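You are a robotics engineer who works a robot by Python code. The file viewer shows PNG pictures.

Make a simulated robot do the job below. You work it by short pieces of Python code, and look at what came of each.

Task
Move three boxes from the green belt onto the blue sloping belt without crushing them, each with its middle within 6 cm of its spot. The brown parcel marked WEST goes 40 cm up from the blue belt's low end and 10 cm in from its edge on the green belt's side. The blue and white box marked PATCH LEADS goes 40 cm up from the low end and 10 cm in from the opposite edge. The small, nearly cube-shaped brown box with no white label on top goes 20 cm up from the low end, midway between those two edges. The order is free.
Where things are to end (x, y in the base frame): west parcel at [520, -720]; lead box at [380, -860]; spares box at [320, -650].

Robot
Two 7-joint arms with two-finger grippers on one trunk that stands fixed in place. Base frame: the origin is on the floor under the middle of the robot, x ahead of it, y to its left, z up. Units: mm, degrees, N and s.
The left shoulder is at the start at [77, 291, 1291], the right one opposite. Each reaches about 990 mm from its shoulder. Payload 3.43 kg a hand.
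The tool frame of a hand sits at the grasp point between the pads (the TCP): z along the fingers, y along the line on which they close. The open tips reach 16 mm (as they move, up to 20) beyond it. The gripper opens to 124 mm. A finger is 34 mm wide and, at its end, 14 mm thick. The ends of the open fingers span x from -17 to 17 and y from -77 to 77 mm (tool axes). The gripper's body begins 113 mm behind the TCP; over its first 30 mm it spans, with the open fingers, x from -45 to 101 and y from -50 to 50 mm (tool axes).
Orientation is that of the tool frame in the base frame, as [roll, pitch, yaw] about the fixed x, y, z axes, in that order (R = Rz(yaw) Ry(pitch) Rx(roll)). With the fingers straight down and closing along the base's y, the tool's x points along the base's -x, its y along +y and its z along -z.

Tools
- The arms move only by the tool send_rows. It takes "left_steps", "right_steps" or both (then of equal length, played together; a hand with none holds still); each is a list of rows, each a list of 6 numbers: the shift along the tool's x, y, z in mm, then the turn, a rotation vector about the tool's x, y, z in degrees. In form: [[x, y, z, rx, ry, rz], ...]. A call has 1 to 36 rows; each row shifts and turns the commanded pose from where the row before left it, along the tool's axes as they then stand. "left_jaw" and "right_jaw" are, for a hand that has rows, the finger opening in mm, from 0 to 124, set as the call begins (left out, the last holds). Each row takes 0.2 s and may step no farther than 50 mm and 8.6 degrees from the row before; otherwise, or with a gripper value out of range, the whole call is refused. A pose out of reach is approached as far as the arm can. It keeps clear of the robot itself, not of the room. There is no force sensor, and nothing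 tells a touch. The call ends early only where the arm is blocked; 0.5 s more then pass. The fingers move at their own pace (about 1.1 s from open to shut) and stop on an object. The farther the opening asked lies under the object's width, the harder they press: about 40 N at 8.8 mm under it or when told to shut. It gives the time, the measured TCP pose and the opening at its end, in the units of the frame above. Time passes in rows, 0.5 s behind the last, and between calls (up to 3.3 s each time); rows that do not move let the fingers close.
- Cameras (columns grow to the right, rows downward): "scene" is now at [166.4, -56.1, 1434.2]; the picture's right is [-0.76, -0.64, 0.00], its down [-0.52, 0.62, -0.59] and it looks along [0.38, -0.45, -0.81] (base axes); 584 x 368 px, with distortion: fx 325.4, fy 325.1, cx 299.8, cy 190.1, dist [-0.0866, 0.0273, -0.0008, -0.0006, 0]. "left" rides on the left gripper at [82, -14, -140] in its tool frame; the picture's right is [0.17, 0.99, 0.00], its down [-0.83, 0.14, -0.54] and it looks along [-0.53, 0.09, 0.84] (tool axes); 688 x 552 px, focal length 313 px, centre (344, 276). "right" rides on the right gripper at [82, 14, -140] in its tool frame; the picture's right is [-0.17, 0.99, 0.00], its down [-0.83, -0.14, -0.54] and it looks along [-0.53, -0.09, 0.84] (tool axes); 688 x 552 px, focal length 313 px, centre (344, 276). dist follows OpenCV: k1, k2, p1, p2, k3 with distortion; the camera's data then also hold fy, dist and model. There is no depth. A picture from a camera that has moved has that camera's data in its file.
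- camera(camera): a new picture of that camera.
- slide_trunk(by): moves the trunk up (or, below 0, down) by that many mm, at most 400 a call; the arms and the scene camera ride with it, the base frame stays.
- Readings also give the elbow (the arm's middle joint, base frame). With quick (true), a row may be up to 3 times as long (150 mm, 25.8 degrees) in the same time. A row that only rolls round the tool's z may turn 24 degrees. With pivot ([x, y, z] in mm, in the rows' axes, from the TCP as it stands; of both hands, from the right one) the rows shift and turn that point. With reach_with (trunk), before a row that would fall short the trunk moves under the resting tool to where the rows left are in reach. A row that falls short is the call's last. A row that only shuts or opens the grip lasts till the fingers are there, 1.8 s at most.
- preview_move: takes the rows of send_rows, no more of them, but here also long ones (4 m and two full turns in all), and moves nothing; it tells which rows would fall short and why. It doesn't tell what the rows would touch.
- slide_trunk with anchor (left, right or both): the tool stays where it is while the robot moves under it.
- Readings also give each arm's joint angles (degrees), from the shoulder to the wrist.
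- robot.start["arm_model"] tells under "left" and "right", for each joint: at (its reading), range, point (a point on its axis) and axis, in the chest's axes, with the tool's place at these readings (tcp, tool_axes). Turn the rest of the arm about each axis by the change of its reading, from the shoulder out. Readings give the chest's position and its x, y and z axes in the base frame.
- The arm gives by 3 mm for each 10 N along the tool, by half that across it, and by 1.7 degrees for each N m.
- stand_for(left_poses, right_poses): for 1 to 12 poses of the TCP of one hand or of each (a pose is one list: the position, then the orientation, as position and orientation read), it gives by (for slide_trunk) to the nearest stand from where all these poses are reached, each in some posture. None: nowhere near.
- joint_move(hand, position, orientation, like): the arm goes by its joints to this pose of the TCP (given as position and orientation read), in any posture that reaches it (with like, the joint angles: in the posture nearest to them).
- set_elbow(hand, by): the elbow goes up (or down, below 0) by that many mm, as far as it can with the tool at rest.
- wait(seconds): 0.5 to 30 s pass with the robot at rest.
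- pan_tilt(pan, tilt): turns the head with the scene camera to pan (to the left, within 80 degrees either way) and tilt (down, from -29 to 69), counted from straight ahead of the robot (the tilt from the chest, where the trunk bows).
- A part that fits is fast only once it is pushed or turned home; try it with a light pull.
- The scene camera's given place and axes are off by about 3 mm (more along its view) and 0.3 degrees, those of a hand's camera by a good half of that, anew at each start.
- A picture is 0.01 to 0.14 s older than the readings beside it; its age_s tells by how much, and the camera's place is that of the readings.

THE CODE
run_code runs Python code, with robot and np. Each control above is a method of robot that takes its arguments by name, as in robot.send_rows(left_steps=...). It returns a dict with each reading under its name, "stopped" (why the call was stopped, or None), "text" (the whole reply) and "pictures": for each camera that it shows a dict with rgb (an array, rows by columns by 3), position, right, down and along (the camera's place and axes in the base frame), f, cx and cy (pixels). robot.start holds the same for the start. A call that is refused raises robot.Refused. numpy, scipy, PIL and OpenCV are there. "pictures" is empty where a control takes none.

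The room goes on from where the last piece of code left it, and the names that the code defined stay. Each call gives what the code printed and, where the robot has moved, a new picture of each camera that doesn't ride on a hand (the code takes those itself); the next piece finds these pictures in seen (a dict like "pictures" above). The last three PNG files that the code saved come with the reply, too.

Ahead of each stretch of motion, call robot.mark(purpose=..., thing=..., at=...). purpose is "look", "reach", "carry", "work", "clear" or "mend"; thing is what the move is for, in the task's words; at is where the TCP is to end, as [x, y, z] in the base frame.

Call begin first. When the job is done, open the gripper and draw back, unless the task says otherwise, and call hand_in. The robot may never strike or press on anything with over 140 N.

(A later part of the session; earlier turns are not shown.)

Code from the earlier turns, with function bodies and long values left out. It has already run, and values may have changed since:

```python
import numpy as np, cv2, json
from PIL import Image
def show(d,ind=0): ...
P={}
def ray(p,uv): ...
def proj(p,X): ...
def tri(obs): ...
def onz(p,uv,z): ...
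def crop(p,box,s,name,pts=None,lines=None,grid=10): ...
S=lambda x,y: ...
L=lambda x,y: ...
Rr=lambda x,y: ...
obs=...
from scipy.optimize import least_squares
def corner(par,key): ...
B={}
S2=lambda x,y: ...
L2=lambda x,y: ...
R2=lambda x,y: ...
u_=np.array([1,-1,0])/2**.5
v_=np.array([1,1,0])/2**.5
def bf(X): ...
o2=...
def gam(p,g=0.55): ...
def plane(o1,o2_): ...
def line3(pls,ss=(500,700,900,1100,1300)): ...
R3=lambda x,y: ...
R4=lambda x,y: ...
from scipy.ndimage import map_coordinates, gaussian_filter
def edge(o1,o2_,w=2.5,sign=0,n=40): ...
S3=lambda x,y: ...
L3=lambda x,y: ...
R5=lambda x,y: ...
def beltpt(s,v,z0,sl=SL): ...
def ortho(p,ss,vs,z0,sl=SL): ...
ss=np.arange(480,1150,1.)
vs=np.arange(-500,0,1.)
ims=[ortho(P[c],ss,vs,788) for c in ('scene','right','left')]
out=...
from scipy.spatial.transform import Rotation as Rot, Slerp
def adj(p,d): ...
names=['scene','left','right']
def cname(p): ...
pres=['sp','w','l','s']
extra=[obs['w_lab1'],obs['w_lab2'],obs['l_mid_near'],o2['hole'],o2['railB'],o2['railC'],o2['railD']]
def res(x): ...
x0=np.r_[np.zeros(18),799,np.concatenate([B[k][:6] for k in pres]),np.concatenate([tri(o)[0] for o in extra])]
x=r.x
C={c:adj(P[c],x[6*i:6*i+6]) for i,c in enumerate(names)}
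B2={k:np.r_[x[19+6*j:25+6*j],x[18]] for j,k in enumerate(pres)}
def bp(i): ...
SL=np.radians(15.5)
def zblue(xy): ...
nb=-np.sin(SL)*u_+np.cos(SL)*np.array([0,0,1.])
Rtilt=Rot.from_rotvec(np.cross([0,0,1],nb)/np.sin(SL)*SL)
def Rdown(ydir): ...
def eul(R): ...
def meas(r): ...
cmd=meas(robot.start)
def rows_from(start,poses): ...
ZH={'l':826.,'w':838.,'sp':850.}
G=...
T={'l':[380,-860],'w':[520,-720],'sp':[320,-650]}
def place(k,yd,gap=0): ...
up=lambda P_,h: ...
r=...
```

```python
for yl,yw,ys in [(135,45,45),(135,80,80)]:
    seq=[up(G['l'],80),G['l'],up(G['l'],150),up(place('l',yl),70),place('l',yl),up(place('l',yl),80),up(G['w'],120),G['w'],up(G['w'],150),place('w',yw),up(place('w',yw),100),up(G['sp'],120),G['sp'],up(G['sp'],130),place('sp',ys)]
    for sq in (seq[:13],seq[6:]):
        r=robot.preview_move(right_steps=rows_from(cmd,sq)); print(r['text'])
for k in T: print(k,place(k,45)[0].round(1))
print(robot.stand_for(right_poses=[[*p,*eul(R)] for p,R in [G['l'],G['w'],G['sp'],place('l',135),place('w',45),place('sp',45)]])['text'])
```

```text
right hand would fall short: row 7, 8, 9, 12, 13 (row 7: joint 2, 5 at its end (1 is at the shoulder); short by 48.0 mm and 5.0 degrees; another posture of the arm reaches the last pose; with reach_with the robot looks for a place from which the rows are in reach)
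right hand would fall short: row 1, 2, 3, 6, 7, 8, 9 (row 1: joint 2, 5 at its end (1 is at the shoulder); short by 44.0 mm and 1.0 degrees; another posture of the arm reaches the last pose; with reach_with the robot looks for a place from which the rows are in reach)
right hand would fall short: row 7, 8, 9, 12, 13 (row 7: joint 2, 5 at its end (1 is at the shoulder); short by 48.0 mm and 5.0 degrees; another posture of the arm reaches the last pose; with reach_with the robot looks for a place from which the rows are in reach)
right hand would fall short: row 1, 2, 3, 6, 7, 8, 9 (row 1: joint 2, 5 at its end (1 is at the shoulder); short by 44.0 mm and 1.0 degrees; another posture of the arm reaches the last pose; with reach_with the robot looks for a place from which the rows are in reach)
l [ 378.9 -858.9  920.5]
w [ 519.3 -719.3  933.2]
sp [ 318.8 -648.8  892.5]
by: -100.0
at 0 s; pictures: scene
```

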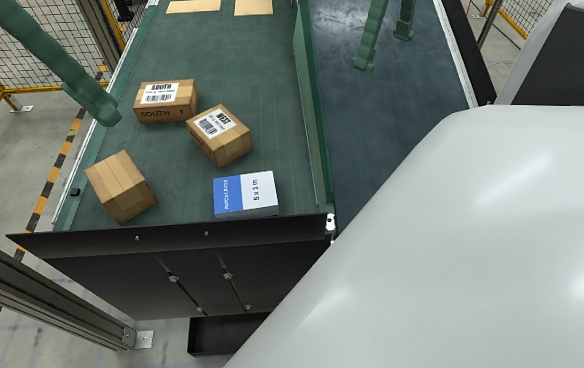

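```python
AM=robot.start['arm_model']['right']
q0=np.array(AM['at']); RG=np.array(AM['range']); PT=np.array(AM['point']); AX=np.array(AM['axis']); AX/=np.linalg.norm(AX,axis=1)[:,None]
TA=np.array(AM['tool_axes']).T
def chest_of(r): return np.array(r['chest position'],float),np.array(r['chest axes'],float).T
CH0=chest_of(robot.start)
def rod(a,t):
    K=np.array([[0,-a[2],a[1]],[a[2],0,-a[0]],[-a[1],a[0],0]]); return np.eye(3)+np.sin(t)*K+(1-np.cos(t))*K@K
def fk(q,ch=CH0,full=False):
    R=ch[1].copy(); t=ch[0].copy(); pts=[];axs=[]
    for i in range(7):
        pts.append(R@PT[i]+t); axs.append(R@AX[i])
        Ri=rod(AX[i],np.radians(q[i]-q0[i])); t=t+R@(PT[i]-Ri@PT[i]); R=R@Ri
    p=R@np.array(AM['tcp'])+t
    return (p,R@TA,np.array(pts),np.array(axs)) if full else (p,R@TA)
print(fk(q0,full=True))
def ik(pose,qi,ch=CH0,w=1e-3):
    Rm=pose[1].as_matrix()
    def f(q):
        p,R=fk(q,ch); return np.r_[p-pose[0],200*Rot.from_matrix(R@Rm.T).as_rotvec(),w*(q-qi)]
    r=least_squares(f,np.clip(qi,RG[:,0]+.01,RG[:,1]-.01),bounds=(RG[:,0],RG[:,1]),max_nfev=60)
    return r.x,np.linalg.norm(r.fun[:6])
rng=np.random.default_rng(0)
def sols(pose,ch,n=30):
    out=[]
    for _ in range(n):
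        q,e=ik(pose,rng.uniform(RG[:,0],RG[:,1]),ch)
        if e<1: out.append(q)
    return out
for nm,pose in [('w',G['w']),('sp',G['sp'])]:
    for dz in (0,-100):
        ch=(CH0[0]+[0,0,dz],CH0[1]); s=sols(pose,ch); print(nm,dz)
        for q in sorted(s,key=lambda q:q[1]): print('  ',q.round(0),fk(q,ch,True)[2][3].round(0),np.min(np.minimum(q-RG[:,0],RG[:,1]-q)).round(0))
```

```text
(array([ 396.24827, -564.82399, 1130.11399]), array([[-1.00002733e+00, -6.89090000e-04, -8.05770000e-04],
       [-7.23570000e-04,  9.99999890e-01,  2.04390000e-04],
       [ 8.05730000e-04,  1.44190000e-04, -1.00002743e+00]]), array([[  77.34522, -216.396  , 1290.192  ],
       [  77.3602 , -291.296  , 1290.192  ],
       [  81.41971, -372.49547, 1372.01123],
       [ 122.19922, -566.28721, 1557.57117],
       [ 371.04319, -529.03105, 1442.31249],
       [ 396.46915, -564.82506, 1375.0547 ],
       [ 396.37422, -564.82483, 1320.08263]]), array([[ 2.00000000e-04, -1.00000000e+00,  0.00000000e+00],
       [-9.98793993e-01, -2.23514907e-04,  4.90890015e-02],
       [ 3.50362644e-02, -7.04090705e-01,  7.09247310e-01],
       [ 2.11886539e-01,  6.98819441e-01,  6.83196676e-01],
       [ 4.84692042e-01, -6.82164800e-01,  5.47459800e-01],
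       [ 8.15416615e-01,  5.78893001e-01, -6.12451300e-04],
       [-8.05747286e-04,  2.04384238e-04, -9.99999240e-01]]))
w 0
   [ 118.   -0.  138.   43.   53.   33. -134.] [ 462. -311. 1269.] 9.0
   [102.   2.  47.   8.  77. -44. -79.] [ 453. -325. 1209.] 6.0
   [ 80.   5.  -4.  43.  52. -98. -44.] [ 399. -323. 1079.] 17.0
   [  75.    6.   -2.   51.   31. -101.  -25.] [ 382. -333. 1056.] 14.0
   [ 106.   12.  125.    2.   75.   31. -102.] [ 437. -395. 1196.] 0.0
   [ 106.   12.  125.    2.   75.   31. -102.] [ 437. -395. 1196.] 0.0
   [ 108.   14. -104.   18.  -76.   13.  106.] [ 451. -357. 1220.] 8.0
   [ 109.   15. -106.   20.  -75.   14.  107.] [ 451. -362. 1222.] 9.0
   [ 99.  17. -33.  12. -77. -52.  79.] [ 439. -387. 1196.] 7.0
   [ 96.  17. -23.  16. -76. -62.  77.] [ 433. -394. 1180.] 8.0
   [ 119.   18. -142.   45.  -50.   35.  139.] [ 450. -391. 1275.] 5.0
   [ 116.   18. -132.   40.  -58.   31.  130.] [ 449. -390. 1260.] 15.0
w -100
   [  78.    8.    1.   63.   11. -114.   -7.] [ 389. -346.  969.] 1.0
   [  79.   10.   -8.   61.   31. -115.  -22.] [ 393. -356.  978.] 0.0
   [ 128.   21. -134.   50.  -64.   33.  132.] [ 442. -410. 1236.] 13.0
   [ 118.   22. -101.   35.  -84.    9.  112.] [ 446. -407. 1186.] 0.0
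   [ 118.   22. -101.   35.  -84.    9.  112.] [ 446. -407. 1186.] 0.0
   [ 118.   22. -101.   35.  -84.    9.  112.] [ 446. -407. 1186.] 0.0
   [ 118.   22. -101.   35.  -84.    9.  112.] [ 446. -407. 1186.] 0.0
   [ 118.   22. -101.   35.  -84.    9.  112.] [ 446. -407. 1186.] 0.0
   [ 119.   22. -103.   36.  -83.   11.  114.] [ 445. -408. 1188.] 1.0
   [ 119.   22. -105.   36.  -82.   12.  114.] [ 445. -409. 1190.] 2.0
   [ 120.   22. -107.   37.  -81.   14.  115.] [ 445. -409. 1193.] 3.0
   [ 122.   22. -114.   41.  -78.   20.  119.] [ 444. -411. 1203.] 6.0
sp 0
   [ 96. -16.  -0.  12.  32. -79.  -7.] [ 432. -183. 1184.] 7.0
   [ 87. -12.  -7.  29.   7. -90.  16.] [ 417. -205. 1128.] 11.0
   [ 87. -12.  -7.  30.   6. -90.  17.] [ 417. -206. 1127.] 11.0
   [ 87. -12.  -7.  30.  -1. -90.  23.] [ 418. -211. 1126.] 11.0
   [ 87. -11.  -6.  30.  -5. -90.  27.] [ 419. -214. 1127.] 12.0
   [ 89. -10.  -6.  27. -18. -88.  39.] [ 425. -222. 1136.] 13.0
   [ 89. -10.  -6.  27. -18. -88.  39.] [ 425. -222. 1136.] 13.0
   [102. -10. -11.   2. -30. -74.  50.] [ 449. -221. 1215.] 0.0
   [ 90. -10.  -6.  25. -21. -88.  42.] [ 427. -224. 1141.] 13.0
   [101.  -9. -11.   4. -31. -75.  51.] [ 449. -223. 1210.] 2.0
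   [ 97.  -9.  -9.  11. -33. -79.  53.] [ 444. -228. 1185.] 9.0
   [ 97.  -9.  -9.  12. -33. -79.  53.] [ 443. -228. 1185.] 10.0
sp -100
   [103. -18.  -5.  15.  55. -90. -27.] [ 438. -169. 1126.] 5.0
   [  95.  -15.  -14.   29.   46. -100.  -17.] [ 431. -184. 1077.] 8.0
   [  90.  -12.  -12.   41.   21. -104.    5.] [ 423. -203. 1042.] 11.0
   [  89.  -12.  -12.   42.   19. -105.    7.] [ 422. -204. 1040.] 10.0
   [  89.  -12.   -8.   43.    4. -105.   19.] [ 421. -209. 1035.] 10.0
   [  89.  -12.   -7.   43.    3. -105.   21.] [ 421. -209. 1035.] 10.0
   [  93.  -11.    3.   35.  -37. -103.   54.] [ 434. -221. 1059.] 12.0
   [ 99.  -9.   3.  23. -51. -97.  68.] [ 448. -234. 1097.] 14.0
   [110.  -8.  -9.   2. -54. -80.  72.] [ 458. -233. 1169.] 0.0
at 0 s; pictures: none, as the robot has not moved
```

```python
PP={'Gl':G['l'],'Gl_alt':(G['l'][0],Rdown(B2['l'][2])),'Gw':G['w'],'Gsp':G['sp'],'Pl135':place('l',135),'Pl90':place('l',90),'Pl45':place('l',45),'Pw45':place('w',45),'Psp45':place('sp',45)}
for nm,(p,R) in PP.items(): print(nm,robot.stand_for(right_poses=[[*p,*eul(R)]])['text'])
for nm in ['Gl','Pl135','Pl45','Pw45','Psp45']:
    s=sols(PP[nm],CH0,36); print(nm)
    for q in sorted(s,key=lambda q:(q[1]>90,q[2])): print('  ',q.round(0),fk(q,CH0,True)[2][3].round(0),np.min(np.minimum(q-RG[:,0],RG[:,1]-q)).round(0))
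```

```text
Gl by: 0.0
Gl_alt by: 0.0
Gw by: -300.0
Gsp by: -100.0
Pl135 by: 0.0
Pl90 by: 0.0
Pl45 by: 0.0
Pw45 by: 0.0
Psp45 by: 0.0
Gl
   [ 111.   41. -106.   97.  -71.   -8.   96.] [ 387. -518. 1245.] 13.0
   [103.  41. -93.  96. -78. -12.  94.] [ 376. -522. 1210.] 6.0
   [ 99.  41. -87.  95. -82. -14.  92.] [ 372. -522. 1194.] 2.0
   [ 97.  41. -83.  95. -84. -16.  92.] [ 369. -521. 1185.] 0.0
   [ 97.  41. -83.  95. -84. -16.  92.] [ 369. -521. 1185.] 0.0
   [ 97.  41. -83.  95. -84. -16.  92.] [ 369. -521. 1185.] 0.0
   [ 97.  41. -83.  95. -84. -16.  92.] [ 369. -521. 1185.] 0.0
   [ 97.  41. -83.  95. -84. -16.  92.] [ 369. -521. 1185.] 0.0
   [133. -23. 146. 102.  39.   5. 146.] [ 433. -157. 1361.] 0.0
   [133. -23. 146. 102.  39.   5. 146.] [ 433. -157. 1361.] 0.0
   [134. -22. 147. 102.  38.   6. 146.] [ 433. -161. 1364.] 0.0
   [134. -22. 147. 102.  38.   6. 146.] [ 433. -161. 1364.] 0.0
   [134. -22. 147. 102.  38.   6. 146.] [ 433. -161. 1364.] 0.0
   [134. -22. 147. 102.  38.   6. 146.] [ 433. -161. 1364.] 0.0
   [134. -22. 147. 102.  38.   6. 146.] [ 433. -161. 1364.] 0.0
   [-52. 147.  46. 100. -51.   2. 104.] [ 412. -481. 1325.] 0.0
   [-52. 147.  46. 100. -51.   2. 104.] [ 412. -481. 1325.] 0.0
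   [-53. 147.  46. 100. -51.   2. 104.] [ 411. -483. 1324.] 0.0
   [-56. 145.  52. 100. -55.  -0. 102.] [ 406. -493. 1308.] 2.0
   [-56. 145.  52. 100. -55.  -0. 102.] [ 406. -493. 1307.] 2.0
Pl135
   [ 12.  74.  33.  69. -84. -25.  12.] [  78. -665. 1194.] 0.0
   [  7.  76.  34.  70. -81. -21.  14.] [  75. -669. 1209.] 3.0
   [  45.   41.   40.   76.   63. -111. -153.] [ 181. -558. 1031.] 4.0
   [-17.  82.  44.  73. -73. -11.  20.] [  71. -675. 1250.] 11.0
   [  45.   38.   44.   78.   51. -109. -145.] [ 185. -546. 1021.] 6.0
   [  45.   38.   44.   79.   50. -109. -145.] [ 185. -546. 1020.] 6.0
   [  49.   32.   59.   83.    6. -106. -115.] [ 207. -516. 1004.] 9.0
   [  52.   30.   64.   83.  -12. -106. -103.] [ 219. -511. 1006.] 9.0
   [  54.   30.   68.   82.  -23. -107.  -95.] [ 227. -511. 1010.] 8.0
   [-58.  85.  75.  75. -66.  -4.  25.] [  73. -677. 1282.] 8.0
   [  63.   32.   79.   75.  -64. -111.  -67.] [ 259. -524. 1041.] 4.0
   [  64.   33.   81.   74.  -70. -113.  -63.] [ 264. -527. 1048.] 2.0
   [  67.   34.   83.   71.  -77. -115.  -59.] [ 270. -531. 1057.] 0.0
   [125.  36. 107.  75.  64.  -3. 113.] [ 371. -540. 1319.] 20.0
   [143.  41. 121.  80.  42.  11.  97.] [ 329. -566. 1391.] 26.0
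   [ 121.   95. -104.   75.  -66.   -4.   25.] [  73. -677. 1282.] 18.0
   [-64. 146. -81.  72.  74. -12. 119.] [ 379. -532. 1276.] 1.0
   [ 85.  95. -74.  76. -61.  -0.  28.] [  77. -677. 1301.] 23.0
   [ 85.  95. -73.  76. -61.  -0.  28.] [  77. -677. 1301.] 23.0
   [ 84.  95. -73.  76. -61.  -0.  28.] [  77. -677. 1302.] 23.0
   [-21. 131. -49.  83.  19.  17.  82.] [ 269. -597. 1429.] 16.0
   [-17. 129. -46.  83.  12.  18.  77.] [ 250. -606. 1433.] 18.0
   [ -9. 124. -42.  83.   1.  19.  69.] [ 217. -621. 1434.] 23.0
   [ -5. 121. -40.  83.  -6.  19.  65.] [ 197. -630. 1431.] 26.0
   [ 34. 101. -38.  79. -48.   8.  37.] [  97. -672. 1350.] 36.0
   [  4. 115. -36.  83. -20.  17.  56.] [ 160. -647. 1416.] 32.0
   [ 14. 109. -34.  81. -33.  14.  47.] [ 129. -660. 1392.] 38.0
Pl45
   [  44.   45.   33.   71.   77. -115.  -73.] [ 177. -574. 1047.] 0.0
   [ 12.  74.  33.  69. -84. -25. 103.] [  78. -666. 1195.] 0.0
   [ -6.  80.  38.  72. -76. -14. 108.] [  71. -673. 1235.] 8.0
   [  45.   41.   39.   75.   63. -111.  -64.] [ 181. -559. 1032.] 4.0
   [  45.   38.   44.   78.   52. -109.  -56.] [ 185. -548. 1022.] 6.0
   [  45.   38.   44.   78.   50. -109.  -55.] [ 185. -546. 1021.] 6.0
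   [  45.   37.   46.   79.   46. -108.  -52.] [ 187. -542. 1018.] 7.0
   [-32.  83.  55.  74. -69.  -8. 112.] [  71. -677. 1265.] 15.0
   [  48.   33.   55.   83.   17. -106.  -32.] [ 200. -521. 1005.] 9.0
   [-37.  84.  58.  74. -69.  -7. 113.] [  72. -677. 1269.] 15.0
   [-52.  84.  70.  75. -67.  -5. 114.] [  73. -677. 1278.] 14.0
   [  61.   32.   77.   77.  -57. -110.   18.] [ 253. -520. 1034.] 5.0
   [ 105.   33.   89.   69.   84.  -25. -144.] [ 376. -528. 1226.] 0.0
   [ 110.   33.   94.   70.   80.  -19. -147.] [ 379. -529. 1248.] 4.0
   [159.  49. 131.  83.  19.  17. 172.] [ 270. -596. 1429.] 0.0
   [159.  49. 131.  83.  19.  17. 172.] [ 270. -596. 1429.] 0.0
   [159.  49. 131.  83.  19.  17. 172.] [ 270. -596. 1429.] 0.0
   [159.  49. 131.  83.  19.  17. 172.] [ 270. -596. 1429.] 0.0
   [159.  49. 131.  83.  19.  17. 172.] [ 270. -596. 1429.] 0.0
   [159.  49. 132.  83.  18.  17. 171.] [ 266. -598. 1430.] 1.0
   [170.  55. 138.  83.   1.  19. 160.] [ 219. -620. 1435.] 0.0
   [103.  95. -89.  75. -63.  -2. 116.] [  75. -677. 1292.] 21.0
   [ 96.  95. -83.  76. -63.  -2. 117.] [  76. -677. 1295.] 21.0
   [ -53.  144.  -71.   76.   62.   -1. -159.] [ 369. -542. 1327.] 3.0
   [ -52.  144.  -71.   76.   62.   -1. -159.] [ 368. -543. 1330.] 3.0
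   [ -50.  143.  -69.   77.   59.    1. -161.] [ 363. -546. 1341.] 4.0
   [ -49.  143.  -68.   77.   58.    2. -162.] [ 361. -547. 1345.] 4.0
   [ -46.  142.  -66.   78.   54.    4. -164.] [ 355. -551. 1357.] 5.0
   [ -38.  139.  -59.   80.   43.   10. -172.] [ 331. -565. 1389.] 0.0
   [-15. 128. -45.  83.  10.  18. 165.] [ 242. -609. 1434.] 7.0
   [  3. 116. -36.  83. -19.  17. 146.] [ 163. -646. 1418.] 26.0
   [ 16. 108. -34.  81. -35.  13. 136.] [ 124. -662. 1387.] 36.0
Pw45
   [ 79.  76. -47.  80. -82. -20. 133.] [ 182. -659. 1235.] 2.0
   [ 76.  75. -42.  80. -84. -22. 133.] [ 183. -658. 1228.] 0.0
   [ 76.  75. -42.  80. -84. -22. 133.] [ 183. -657. 1227.] 0.0
   [ 75.  75. -41.  80. -84. -22. 133.] [ 183. -657. 1227.] 0.0
   [  50.   36.   15.   86.   56. -115.  -32.] [ 222. -524. 1019.] 0.0
   [  50.   36.   15.   86.   56. -115.  -32.] [ 222. -524. 1019.] 0.0
   [  50.   33.   20.   88.   45. -113.  -26.] [ 225. -509. 1008.] 2.0
   [  50.   33.   21.   88.   44. -113.  -25.] [ 225. -508. 1007.] 2.0
   [  50.   32.   22.   89.   41. -112.  -23.] [ 226. -504. 1005.] 3.0
   [  50.   31.   23.   89.   39. -112.  -22.] [ 227. -501. 1003.] 3.0
   [  50.   30.   24.   89.   36. -112.  -20.] [ 228. -498. 1001.] 3.0
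   [  50.   29.   26.   90.   31. -111.  -18.] [ 230. -492.  998.] 4.0
   [  53.   24.   36.   91.    7. -110.   -3.] [ 245. -466.  990.] 5.0
   [  53.   23.   38.   91.    2. -110.   -0.] [ 249. -462.  989.] 5.0
   [  55.   22.   42.   91.   -8. -110.    6.] [ 258. -454.  990.] 5.0
   [  57.   20.   46.   91.  -19. -110.   13.] [ 269. -445.  992.] 5.0
   [ 110.    9.   88.   81.   81.  -19. -132.] [ 449. -382. 1241.] 3.0
   [ 132.   13.  116.   87.   53.    2. -147.] [ 438. -408. 1365.] 25.0
   [-18. 135. -16.  91. -16.  13. 172.] [ 288. -571. 1453.] 0.0
   [-15. 125.  -4.  90. -32.  10. 162.] [ 250. -609. 1427.] 10.0
   [-16. 120.   2.  89. -39.   8. 158.] [ 235. -623. 1411.] 14.0
   [-18. 115.  12.  88. -47.   5. 153.] [ 218. -638. 1385.] 19.0
   [-22. 110.  24.  87. -55.   1. 148.] [ 205. -649. 1359.] 24.0
   [-33. 105.  42.  85. -62.  -4. 144.] [ 194. -657. 1329.] 22.0
   [-60. 102.  79.  83. -71. -10. 139.] [ 185. -662. 1289.] 6.0
Psp45
   [-26.  68.  51. 121. -84. -27. 146.] [ -10. -656. 1200.] 0.0
   [-26.  68.  51. 121. -84. -27. 146.] [ -10. -656. 1200.] 0.0
   [153.  31. 130. 124.  28. -16. 172.] [ 348. -511. 1457.] 0.0
   [ 147.  110. -126.  122.  -80.  -26.  146.] [  -9. -661. 1221.] 4.0
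   [ 42. 110. -55. 124. -41. -18. 154.] [  69. -663. 1396.] 18.0
   [ 34. 112. -50. 124. -36. -17. 155.] [  85. -658. 1412.] 17.0
at 0 s; pictures: scene
```

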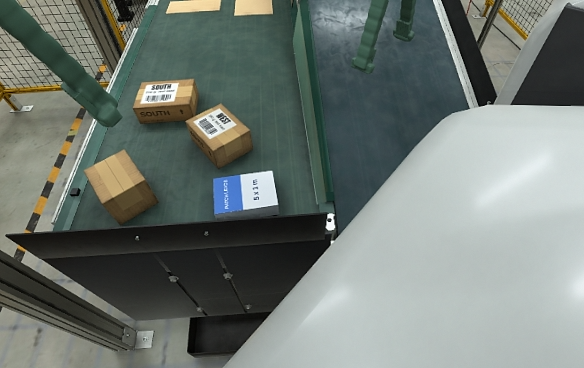

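```python
import time
def jac(q,ch):
    p,R,pts,axs=fk(q,ch,True)
    J=np.vstack([np.cross(axs,p-pts).T,200*axs.T])*np.pi/180
    return p,R,J,pts
def rv(M):
    w=np.array([M[2,1]-M[1,2],M[0,2]-M[2,0],M[1,0]-M[0,1]])/2; s=np.linalg.norm(w); c=(np.trace(M)-1)/2
    return w*(np.arctan2(s,c)/s) if s>1e-9 else w
def marg(q): return np.min(np.minimum(q-RG[:,0],RG[:,1]-q))
def track(q,p_,Rm,ch,it=5,ns=1.5):
    for i in range(it):
        p,R,J,pts=jac(q,ch); e=np.r_[p_-p,200*rv(Rm@R.T)]
        free=np.ones(7,bool)
        g=np.exp(-(q-RG[:,0])/10)-np.exp(-(RG[:,1]-q)/10)
        for _ in range(3):
            Jf=J*free; Jp=Jf.T@np.linalg.inv(Jf@Jf.T+.01*np.eye(6)); dq=Jp@e
            if i<it-2 and free.all():
                n=np.linalg.svd(J)[2][-1]; dq=dq+n*np.clip(15*(n@g),-ns,ns)
            m=np.abs(dq).max()
            if m>12: dq*=12/m
            bad=((q+dq<RG[:,0])&(q<RG[:,0]+1e-6))|((q+dq>RG[:,1])&(q>RG[:,1]-1e-6))
            if not (bad&free).any(): break
            free&=~bad
        q=np.clip(q+dq,RG[:,0],RG[:,1])
    p,R,J,pts=jac(q,ch)
    return q,np.linalg.norm(np.r_[p_-p,200*rv(Rm@R.T)]),pts
def dens(seq,step=35):
    out=[]
    for (a,A),(b,Bq) in zip(seq[:-1],seq[1:]):
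        d=(Bq*A.inv()).as_rotvec(); n=max(1,int(np.ceil(max(np.linalg.norm(b-a)/step,np.degrees(np.linalg.norm(d))/7))))
        for t in np.arange(1,n+1)/n: out.append((a+(b-a)*t,Rot.from_rotvec(d*t)*A))
    return out
def follow(q,poses,ch=CH0):
    Q=[];E=[];EL=[]
    for p,R in poses:
        q,e,pts=track(q,p,R.as_matrix(),ch); Q.append(q);E.append(e);EL.append(pts[3])
    return np.array(Q),np.array(E),np.array(EL)
def fams(pose,ch,n=24):
    out=[]; Rm=pose[1].as_matrix()
    for _ in range(n):
        q=rng.uniform(RG[:,0]+10,RG[:,1]-10)
        q,e,_=track(q,pose[0],Rm,ch,it=30,ns=0)
        if e>30: continue
        q,e,_=track(q,pose[0],Rm,ch,it=40,ns=3); q,e,_=track(q,pose[0],Rm,ch,it=15,ns=.5)
        if e<1 and all(np.abs(q-o).max()>20 for o in out): out.append(q)
    return out
def gpose(k,pitch=0,flip=False):
    p,R=G[k]; R=R*Rot.from_euler('y',-pitch,degrees=True)
    if flip: R=R*Rot.from_euler('z',180,degrees=True)
    return p,R
def ppose(k,g,yd,gap=0):
    p,R=place(k,yd,gap); return p,R*G[k][1].inv()*g[1]
print(gpose('sp',20)[1].apply([0,0,1]))
t=time.time()
for k in ('sp','w'):
  for pitch in (0,12,25):
    g=gpose(k,pitch)
    for q in fams(g,CH0):
        s=''
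        for yd in (0,45,80,135):
            pl=ppose(k,g,yd)
            Q,E,EL=follow(q,dens([g,up(g,130),up(pl,70),pl]))
            s+=f' | {yd}: m{min(map(marg,Q)):.0f} e{E.max():.0f} ez{EL[:,2].min():.0f}'
        print(k,pitch,q.round(0),s)
print(time.time()-t)
```

```text
[ 0.33750817 -0.05537162 -0.93969262]
sp 0 [ 87. -12.  -7.  30.   6. -90.  17.]  | 0: m0 e91 ez909 | 45: m0 e110 ez909 | 80: m0 e117 ez908 | 135: m0 e116 ez908
sp 12 [ 109.   -3. -101.   28.  -69.   -4.  132.]  | 0: m0 e80 ez1097 | 45: m0 e24 ez1247 | 80: m4 e0 ez1244 | 135: m6 e0 ez1247
sp 12 [103.  -3. -70.  23. -72. -31. 116.]  | 0: m0 e80 ez1097 | 45: m0 e24 ez1216 | 80: m0 e0 ez1216 | 135: m0 e0 ez1216
sp 12 [ 75.  -8. -15.  54.  -5. -90.  31.]  | 0: m0 e43 ez909 | 45: m0 e37 ez909 | 80: m0 e39 ez911 | 135: m0 e60 ez911
sp 25 [107.   8. -96.  57. -63. -26. 144.]  | 0: m0 e88 ez1047 | 45: m0 e35 ez1150 | 80: m0 e0 ez1230 | 135: m9 e0 ez1230
sp 25 [ 83.   6. -43.  56. -64. -66. 107.]  | 0: m0 e14 ez943 | 45: m0 e0 ez904 | 80: m0 e10 ez918 | 135: m0 e86 ez926
sp 25 [ 94.   8. -66.  54. -68. -48. 125.]  | 0: m0 e88 ez1047 | 45: m0 e35 ez1150 | 80: m0 e0 ez1161 | 135: m1 e0 ez1161
sp 25 [ 67.  -8. -26.  65.  33. -82.   2.]  | 0: m0 e14 ez944 | 45: m1 e0 ez906 | 80: m0 e10 ez916 | 135: m0 e86 ez926
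sp 25 [ 67.  -4. -26.  68.   5. -84.  29.]  | 0: m0 e14 ez943 | 45: m1 e0 ez905 | 80: m0 e10 ez909 | 135: m0 e86 ez926
w 0 [ 114.   -0.  126.   35.   64.   27. -123.]  | 0: m14 e0 ez1273 | 45: m14 e0 ez1273 | 80: m0 e0 ez1270 | 135: m0 e95 ez1262
w 0 [ 114.   18. -125.   35.  -64.   27.  124.]  | 0: m0 e25 ez1216 | 45: m7 e0 ez1272 | 80: m7 e0 ez1272 | 135: m8 e0 ez1272
w 0 [  74.    7.   11.   54.  -20. -101.   17.]  | 0: m0 e57 ez989 | 45: m0 e54 ez989 | 80: m0 e55 ez989 | 135: m0 e64 ez989
w 0 [  73.    6.    4.   55.    8. -101.   -5.]  | 0: m0 e56 ez990 | 45: m0 e53 ez990 | 80: m0 e54 ez990 | 135: m0 e62 ez989
w 12 [ 67.   5.  -2.  66.  46. -95. -37.]  | 0: m0 e0 ez980 | 45: m0 e0 ez961 | 80: m0 e1 ez969 | 135: m0 e22 ez994
w 12 [104.  34. -88.  58. -69. -13. 121.]  | 0: m0 e45 ez1174 | 45: m7 e0 ez1232 | 80: m7 e0 ez1232 | 135: m7 e0 ez1232
w 12 [ 117.  -14.  120.   63.   54.    4. -134.]  | 0: m7 e0 ez1295 | 45: m7 e0 ez1295 | 80: m0 e18 ez1204 | 135: m0 e112 ez1231
w 12 [ 65.   5.   2.  70.  23. -96. -18.]  | 0: m0 e0 ez980 | 45: m0 e0 ez961 | 80: m0 e1 ez969 | 135: m0 e26 ez994
w 12 [ 65.   6.  13.  70. -26. -96.  21.]  | 0: m0 e0 ez977 | 45: m0 e0 ez960 | 80: m0 e1 ez969 | 135: m0 e25 ez993
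w 12 [-66. 147.  68.  62. -58.  -0. 132.]  | 0: m0 e50 ez1281 | 45: m1 e0 ez1282 | 80: m1 e0 ez1282 | 135: m1 e0 ez1282
w 12 [ 115.   33. -113.   62.  -58.    1.  132.]  | 0: m0 e45 ez1174 | 45: m11 e0 ez1278 | 80: m15 e0 ez1278 | 135: m12 e0 ez1278
w 12 [ 102.  -17.   82.   56.   73.  -20. -115.]  | 0: m3 e0 ez1212 | 45: m3 e0 ez1212 | 80: m0 e18 ez1204 | 135: m0 e112 ez1212
w 25 [ 97.  43. -81.  76. -59. -29. 123.]  | 0: m0 e59 ez1108 | 45: m11 e0 ez1202 | 80: m11 e0 ez1202 | 135: m11 e0 ez1202
w 25 [-59. 143.  52.  80. -40. -12. 144.]  | 0: m0 e73 ez1278 | 45: m5 e0 ez1288 | 80: m5 e0 ez1239 | 135: m5 e0 ez1279
w 25 [ 56.   3.   6.  83.  15. -86. -13.]  | 0: m6 e0 ez971 | 45: m11 e0 ez937 | 80: m10 e0 ez964 | 135: m0 e39 ez971
w 25 [ 57.   9.  10.  80. -40. -84.  38.]  | 0: m7 e0 ez969 | 45: m9 e0 ez937 | 80: m9 e0 ez980 | 135: m0 e41 ez980
w 25 [ 55.   5.   9.  83. -12. -86.  12.]  | 0: m7 e0 ez971 | 45: m11 e0 ez935 | 80: m10 e0 ez971 | 135: m0 e40 ez971
w 25 [ 60.  -1.   6.  78.  52. -82. -48.]  | 0: m5 e0 ez988 | 45: m8 e0 ez942 | 80: m8 e0 ez967 | 135: m0 e32 ez985
w 25 [ 72.  32. -29.  73. -72. -55.  98.]  | 0: m0 e59 ez1085 | 45: m1 e0 ez1085 | 80: m1 e0 ez1085 | 135: m1 e0 ez1085
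18.34399676322937
at 0 s; pictures: none, as the robot has not moved
```

```python
for pitch in (0,8,15):
    g=gpose('l',pitch)
    for yd in (135,110):
        pl=ppose('l',g,yd)
        Q,E,EL=follow(q0,dens([cmd,up(g,100),g])); 
        Q2,E2,EL2=follow(Q[-1],dens([g,up(g,130),up(pl,70),pl,up(pl,120)]))
        print('l',pitch,yd,Q[-1].round(0),round(min(map(marg,Q))),E.max().round(1),Q2[-1].round(0),round(min(map(marg,Q2))),E2.max().round(1))
for k,seed in (('sp',[112,-3,-105,30,-66,-4,132.]),('w',[115,33,-113,62,-58,1,132.])):
  for pitch in (8,12,15,18):
    g=gpose(k,pitch); q,e,_=track(np.array(seed),g[0],g[1].as_matrix(),CH0,it=60,ns=1)
    s=''
    for yd in (45,80,100,115,135):
        pl=ppose(k,g,yd)
        Q,E,EL=follow(q,dens([g,up(g,130),up(pl,70),pl]))
        s+=f' | {yd}: m{min(map(marg,Q)):.0f} e{E.max():.0f} {Q[-1].round(0)}'
    print(k,pitch,q.round(0),round(e,1),s)
```

```text
l 0 135 [-55. 145.  50. 100. -54.   0. 103.] 1 0.0 [ 35. 113. -34.  82. -53.  17.  39.] 3 0.0
l 0 110 [-55. 145.  50. 100. -54.   0. 103.] 1 0.0 [ 35. 113. -34.  82. -54.  17.  64.] 3 4.2
l 8 135 [-53. 140.  46. 105. -44.  -3. 101.] 7 0.0 [-66.  83. 105.  70. -84.  -1.  16.] 0 0.7
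l 8 110 [-53. 140.  46. 105. -44.  -3. 101.] 7 0.0 [-47.  80.  90.  75. -84.  -6.  43.] 0 0.0
l 15 135 [-51. 136.  41. 108. -34.  -6.  98.] 11 0.0 [-55.  82.  96.  65. -84.   5.  10.] 0 0.0
l 15 110 [-51. 136.  41. 108. -34.  -6.  98.] 11 0.0 [-42.  76.  87.  75. -80.  -1.  39.] 3 0.0
sp 8 [ 113.  -10. -133.   24.  -59.   28.  146.] 0.0  | 45: m0 e19 [ 98. 107. -98. 128. -53. -32. 148.] | 80: m0 e0 [ 128.  114. -116.  126.  -61.  -28.  104.] | 100: m1 e0 [ 128.  115. -115.  124.  -60.  -24.   82.] | 115: m2 e0 [ 127.  114. -114.  123.  -61.  -21.   67.] | 135: m1 e0 [ 127.  113. -113.  121.  -63.  -17.   47.]
sp 12 [ 112.   -3. -113.   33.  -64.    6.  141.] 0.0  | 45: m0 e24 [ 77. 108. -86. 130. -40. -37. 148.] | 80: m4 e0 [ 128.  118. -118.  127.  -54.  -30.   99.] | 100: m6 e0 [ 126.  118. -115.  125.  -53.  -23.   77.] | 115: m7 e0 [ 125.  117. -114.  123.  -54.  -18.   62.] | 135: m6 e0 [ 123.  115. -111.  120.  -57.  -13.   43.]
sp 15 [ 111.    0. -106.   40.  -65.   -4.  142.] 0.0  | 45: m0 e27 [ 50. 109. -70. 132. -25. -41. 147.] | 80: m4 e0 [ 127.  120. -119.  128.  -48.  -30.   94.] | 100: m9 e0 [ 125.  120. -116.  125.  -48.  -22.   73.] | 115: m10 e0 [ 123.  119. -114.  122.  -50.  -16.   59.] | 135: m10 e0 [ 121.  116. -111.  119.  -53.  -10.   41.]
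sp 18 [ 110.    3. -102.   46.  -64.  -11.  143.] 0.0  | 45: m0 e30 [-43.  62.  52. 132. -56. -48. 136.] | 80: m3 e0 [ 127.  123. -121.  128.  -43.  -31.   89.] | 100: m8 e0 [ 125.  123. -118.  125.  -43.  -21.   69.] | 115: m10 e0 [ 123.  121. -115.  122.  -46.  -14.   55.] | 135: m10 e0 [ 119.  118. -111.  118.  -49.   -6.   38.]
w 8 [ 115.   29. -115.   55.  -60.    7.  130.] 0.0  | 45: m9 e0 [ 133.   82. -118.   93.  -63.  -18.  144.] | 80: m11 e0 [ 133.   84. -118.   92.  -60.  -13.  105.] | 100: m12 e0 [ 134.   84. -118.   90.  -60.  -10.   83.] | 115: m11 e0 [ 134.   84. -118.   88.  -61.   -6.   67.] | 135: m10 e0 [ 135.   83. -119.   85.  -62.   -3.   46.]
w 12 [ 114.   33. -112.   62.  -58.    0.  132.] 0.0  | 45: m11 e0 [ 131.   84. -117.   96.  -61.  -23.  144.] | 80: m15 e0 [ 131.   87. -115.   95.  -56.  -16.  103.] | 100: m15 e0 [ 131.   88. -115.   92.  -56.  -10.   81.] | 115: m14 e0 [ 132.   87. -116.   89.  -57.   -6.   65.] | 135: m12 e0 [ 133.   85. -117.   85.  -59.    0.   44.]
w 15 [ 113.   35. -110.   66.  -57.   -5.  132.] 0.0  | 45: m12 e0 [ 129.   85. -115.   99.  -59.  -27.  144.] | 80: m16 e0 [ 129.   90. -114.   97.  -52.  -17.  102.] | 100: m16 e0 [ 129.   90. -114.   94.  -52.  -10.   80.] | 115: m16 e0 [ 130.   89. -114.   90.  -54.   -4.   63.] | 135: m14 e0 [ 131.   86. -115.   85.  -57.    2.   42.]
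w 18 [ 112.   37. -108.   70.  -55.  -10.  133.] 0.0  | 45: m14 e0 [ 127.   86. -114.  101.  -56.  -31.  144.] | 80: m17 e0 [ 126.   92. -113.   99.  -48.  -19.  101.] | 100: m17 e0 [ 127.   92. -113.   95.  -48.  -10.   78.] | 115: m17 e0 [ 127.   91. -112.   91.  -50.   -3.   62.] | 135: m16 e0 [ 129.   88. -113.   84.  -55.    5.   40.]
at 0 s; pictures: none, as the robot has not moved
```

```python
def bez(ctrl,n=400):
    t=np.linspace(0,1,n)[:,None]; c=[np.array(a,float)[None] for a in ctrl]
    while len(c)>1: c=[a*(1-t)+b*t for a,b in zip(c[:-1],c[1:])]
    return c[0]
def smooth(t): t=np.clip(t,0,1); return t*t*(3-2*t)
def path(pts,R0,R1,vmax=42,rwin=(0,1),a0=12,a1=9,wmax=7):
    # pts: dense polyline. trapezoid speed (mm per row), turn spread over rwin of the length
    d=np.r_[0,np.cumsum(np.linalg.norm(np.diff(pts,axis=0),axis=1))]; Lg=d[-1]
    w=(R1*R0.inv()).as_rotvec(); s=np.linspace(0,Lg,2000)
    fr=lambda s:smooth((s/Lg-rwin[0])/(rwin[1]-rwin[0]))
    v=np.minimum(vmax,np.minimum(np.sqrt(2*a0*s+1),np.sqrt(2*a1*(Lg-s)+1)))
    v=np.minimum(v,wmax/(np.gradient(fr(s),s)*np.degrees(np.linalg.norm(w))+1e-9))
    tt=np.r_[0,np.cumsum(np.diff(s)/((v[1:]+v[:-1])/2))]; n=int(np.ceil(tt[-1]))
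    sk=np.interp(np.arange(1,n+1)/n*tt[-1],tt,s)
    return [(np.array([np.interp(a,d,pts[:,i]) for i in range(3)]),Rot.from_rotvec(w*fr(a))*R0) for a in sk]
def back(P_,h): return (P_[0]-P_[1].apply([0,0,h]),P_[1])
last=robot.start
def report(r):
    p,R=meas(r)
    print('t',r['time'],'stopped',r['stopped'],'pos',p,'err(tool)',cmd[1].inv().apply(p-cmd[0]).round(1),'rot',np.degrees((cmd[1].inv()*R).as_rotvec()).round(2),'w',r['right_width'],'\n q',r['right_joint angles'],'elbow',r['right_elbow'],'chest',r['chest position'])
def go(poses,jaw=None,check=True):
    global cmd,last
    rows=rows_from(cmd,poses)
    if check:
        t=robot.preview_move(right_steps=rows)['text']
        if 'short' in t and 'would fall short' in t: raise Exception(t)
    kw={} if jaw is None else dict(right_jaw=float(jaw))
    last=robot.send_rows(right_steps=rows,**kw); cmd=poses[-1]; report(last)
    if last['stopped']: print(last['text']); raise Exception('stopped')
    return last
def boxlines(p,par=None,cs=None):
    if cs is None: cs=[corner(par,f'x_{tb}_{a}') for tb in 'tb' for a in ('nearR','nearL','farL','farR')]
    uv=proj(p,cs)-.5
    E=[(0,1),(1,2),(2,3),(3,0),(4,5),(5,6),(6,7),(7,4),(0,4),(1,5),(2,6),(3,7)]
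    return [(uv[a],uv[b]) for a,b in E]
def pic(c='right'): return robot.camera(camera=c)['pictures'][c]
gl=gpose('l',5); pre=back(gl,65)
ps=path(bez([cmd[0],cmd[0]+[45,85,-25],pre[0]-gl[1].apply([0,0,110]),pre[0]]),cmd[1],gl[1],rwin=(0,.85))
pl=ppose('l',gl,135)
print(len(ps),robot.preview_move(right_steps=rows_from(cmd,ps+[gl,up(gl,130),up(pl,70),pl]))['text'])
robot.mark(purpose='reach',thing='blue and white box marked PATCH LEADS',at=[float(a) for a in gl[0]])
go(ps)
H1=pic(); crop(H1,(0,0,688,552),2,'a.png',lines=boxlines(H1,B2['l'])+boxlines(H1,B2['w'])+boxlines(H1,B2['sp']),grid=50)
```

```text
15 every row is in reach
t 3.4 stopped None pos [ 533.4 -310.2  889.1] err(tool) [0.2 1.2 1.6] rot [-0.28 -0.    0.27] w 124.2 
 q [-42.3, 141.7, 42.7, 109.0, -47.7, 3.2, 105.9] elbow [382.3, -511.7, 1377.3] chest [59.8, -0.3, 1299.0]
at 3 s; pictures: scene, a.png
```

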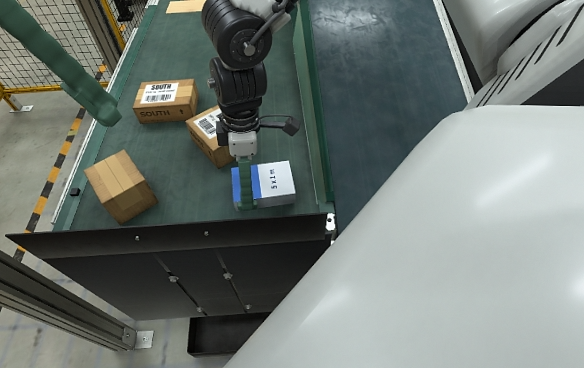

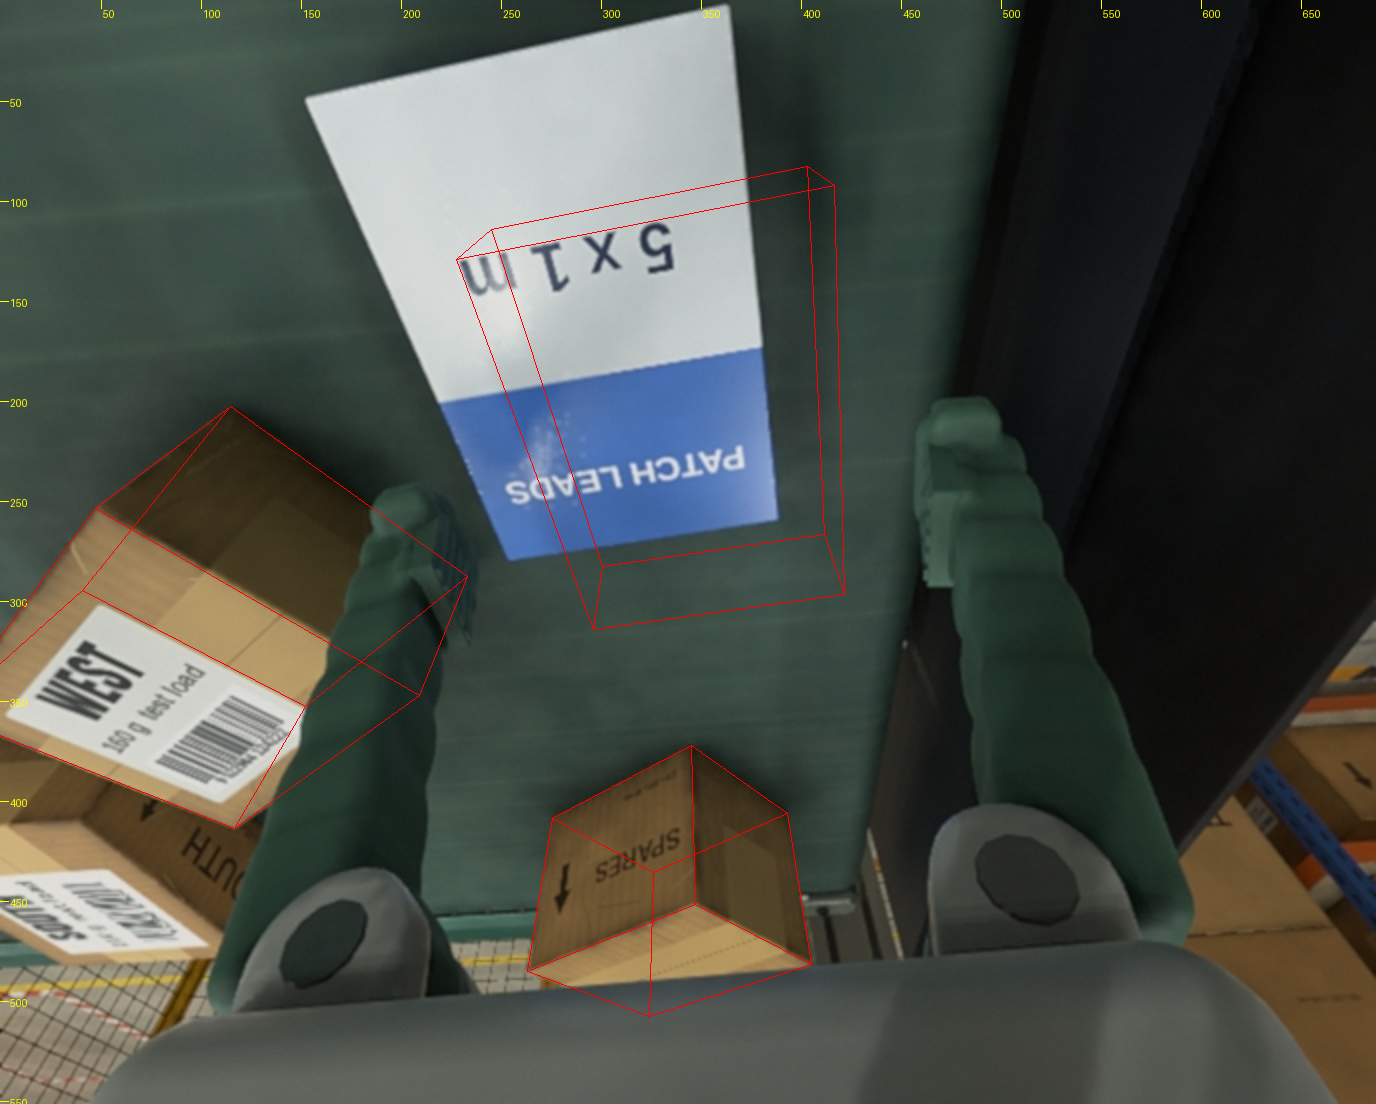

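```python
H1b=pic(); Sb=pic('scene'); Lb=pic('left')
print(np.abs(H1b['rgb'].astype(int)-H1['rgb']).mean())
cs={'l_t_farR':(305,99),'l_t_nearR':(729,4),'l_t_nearL':(778,519),'l_t_farL':(509,561)}
for k,c in cs.items(): print(k,onz(H1,np.array(c)/2,840).round(1))
def fitbox(par,ob,free=(0,1,2)):
    par=np.array(par); free=list(free)
    def f(x):
        q=par.copy(); q[free]=x
        return np.concatenate([proj(p,corner(q,k))[0]-uv for k,p,uv in ob])
    r=least_squares(f,par[free]); q=par.copy(); q[free]=r.x; print(q.round(1),'res',np.abs(r.fun).max().round(2)); return q
ob=[(k,H1,np.array(c)/2) for k,c in cs.items()]
ln=fitbox(B2['l'],ob,(0,1,2,3,4))
Sa=adj(Sb,x[0:6]); La=adj(Lb,x[6:12])
crop(H1b,(0,0,688,552),2,'a.png',lines=boxlines(H1b,ln),grid=50)
crop(Sa,(70,65,340,235),5,'b.png',lines=boxlines(Sa,ln)+boxlines(Sa,B2['w'])+boxlines(Sa,B2['sp'])+boxlines(Sa,B2['s']))
crop(La,(0,0,330,370),4,'c.png',lines=boxlines(La,ln))
```

```text
13.007692253679362
l_t_farR [ 522.9 -435.   840. ]
l_t_nearR [ 447.1 -371.7  840. ]
l_t_nearL [ 535.9 -266.4  840. ]
l_t_farL [ 611.7 -328.8  840. ]
[ 529.4 -350.4  -39.9   98.7  138.2  839.9  800.1] res 0.59
at 4 s; pictures: a.png, b.png, c.png
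```

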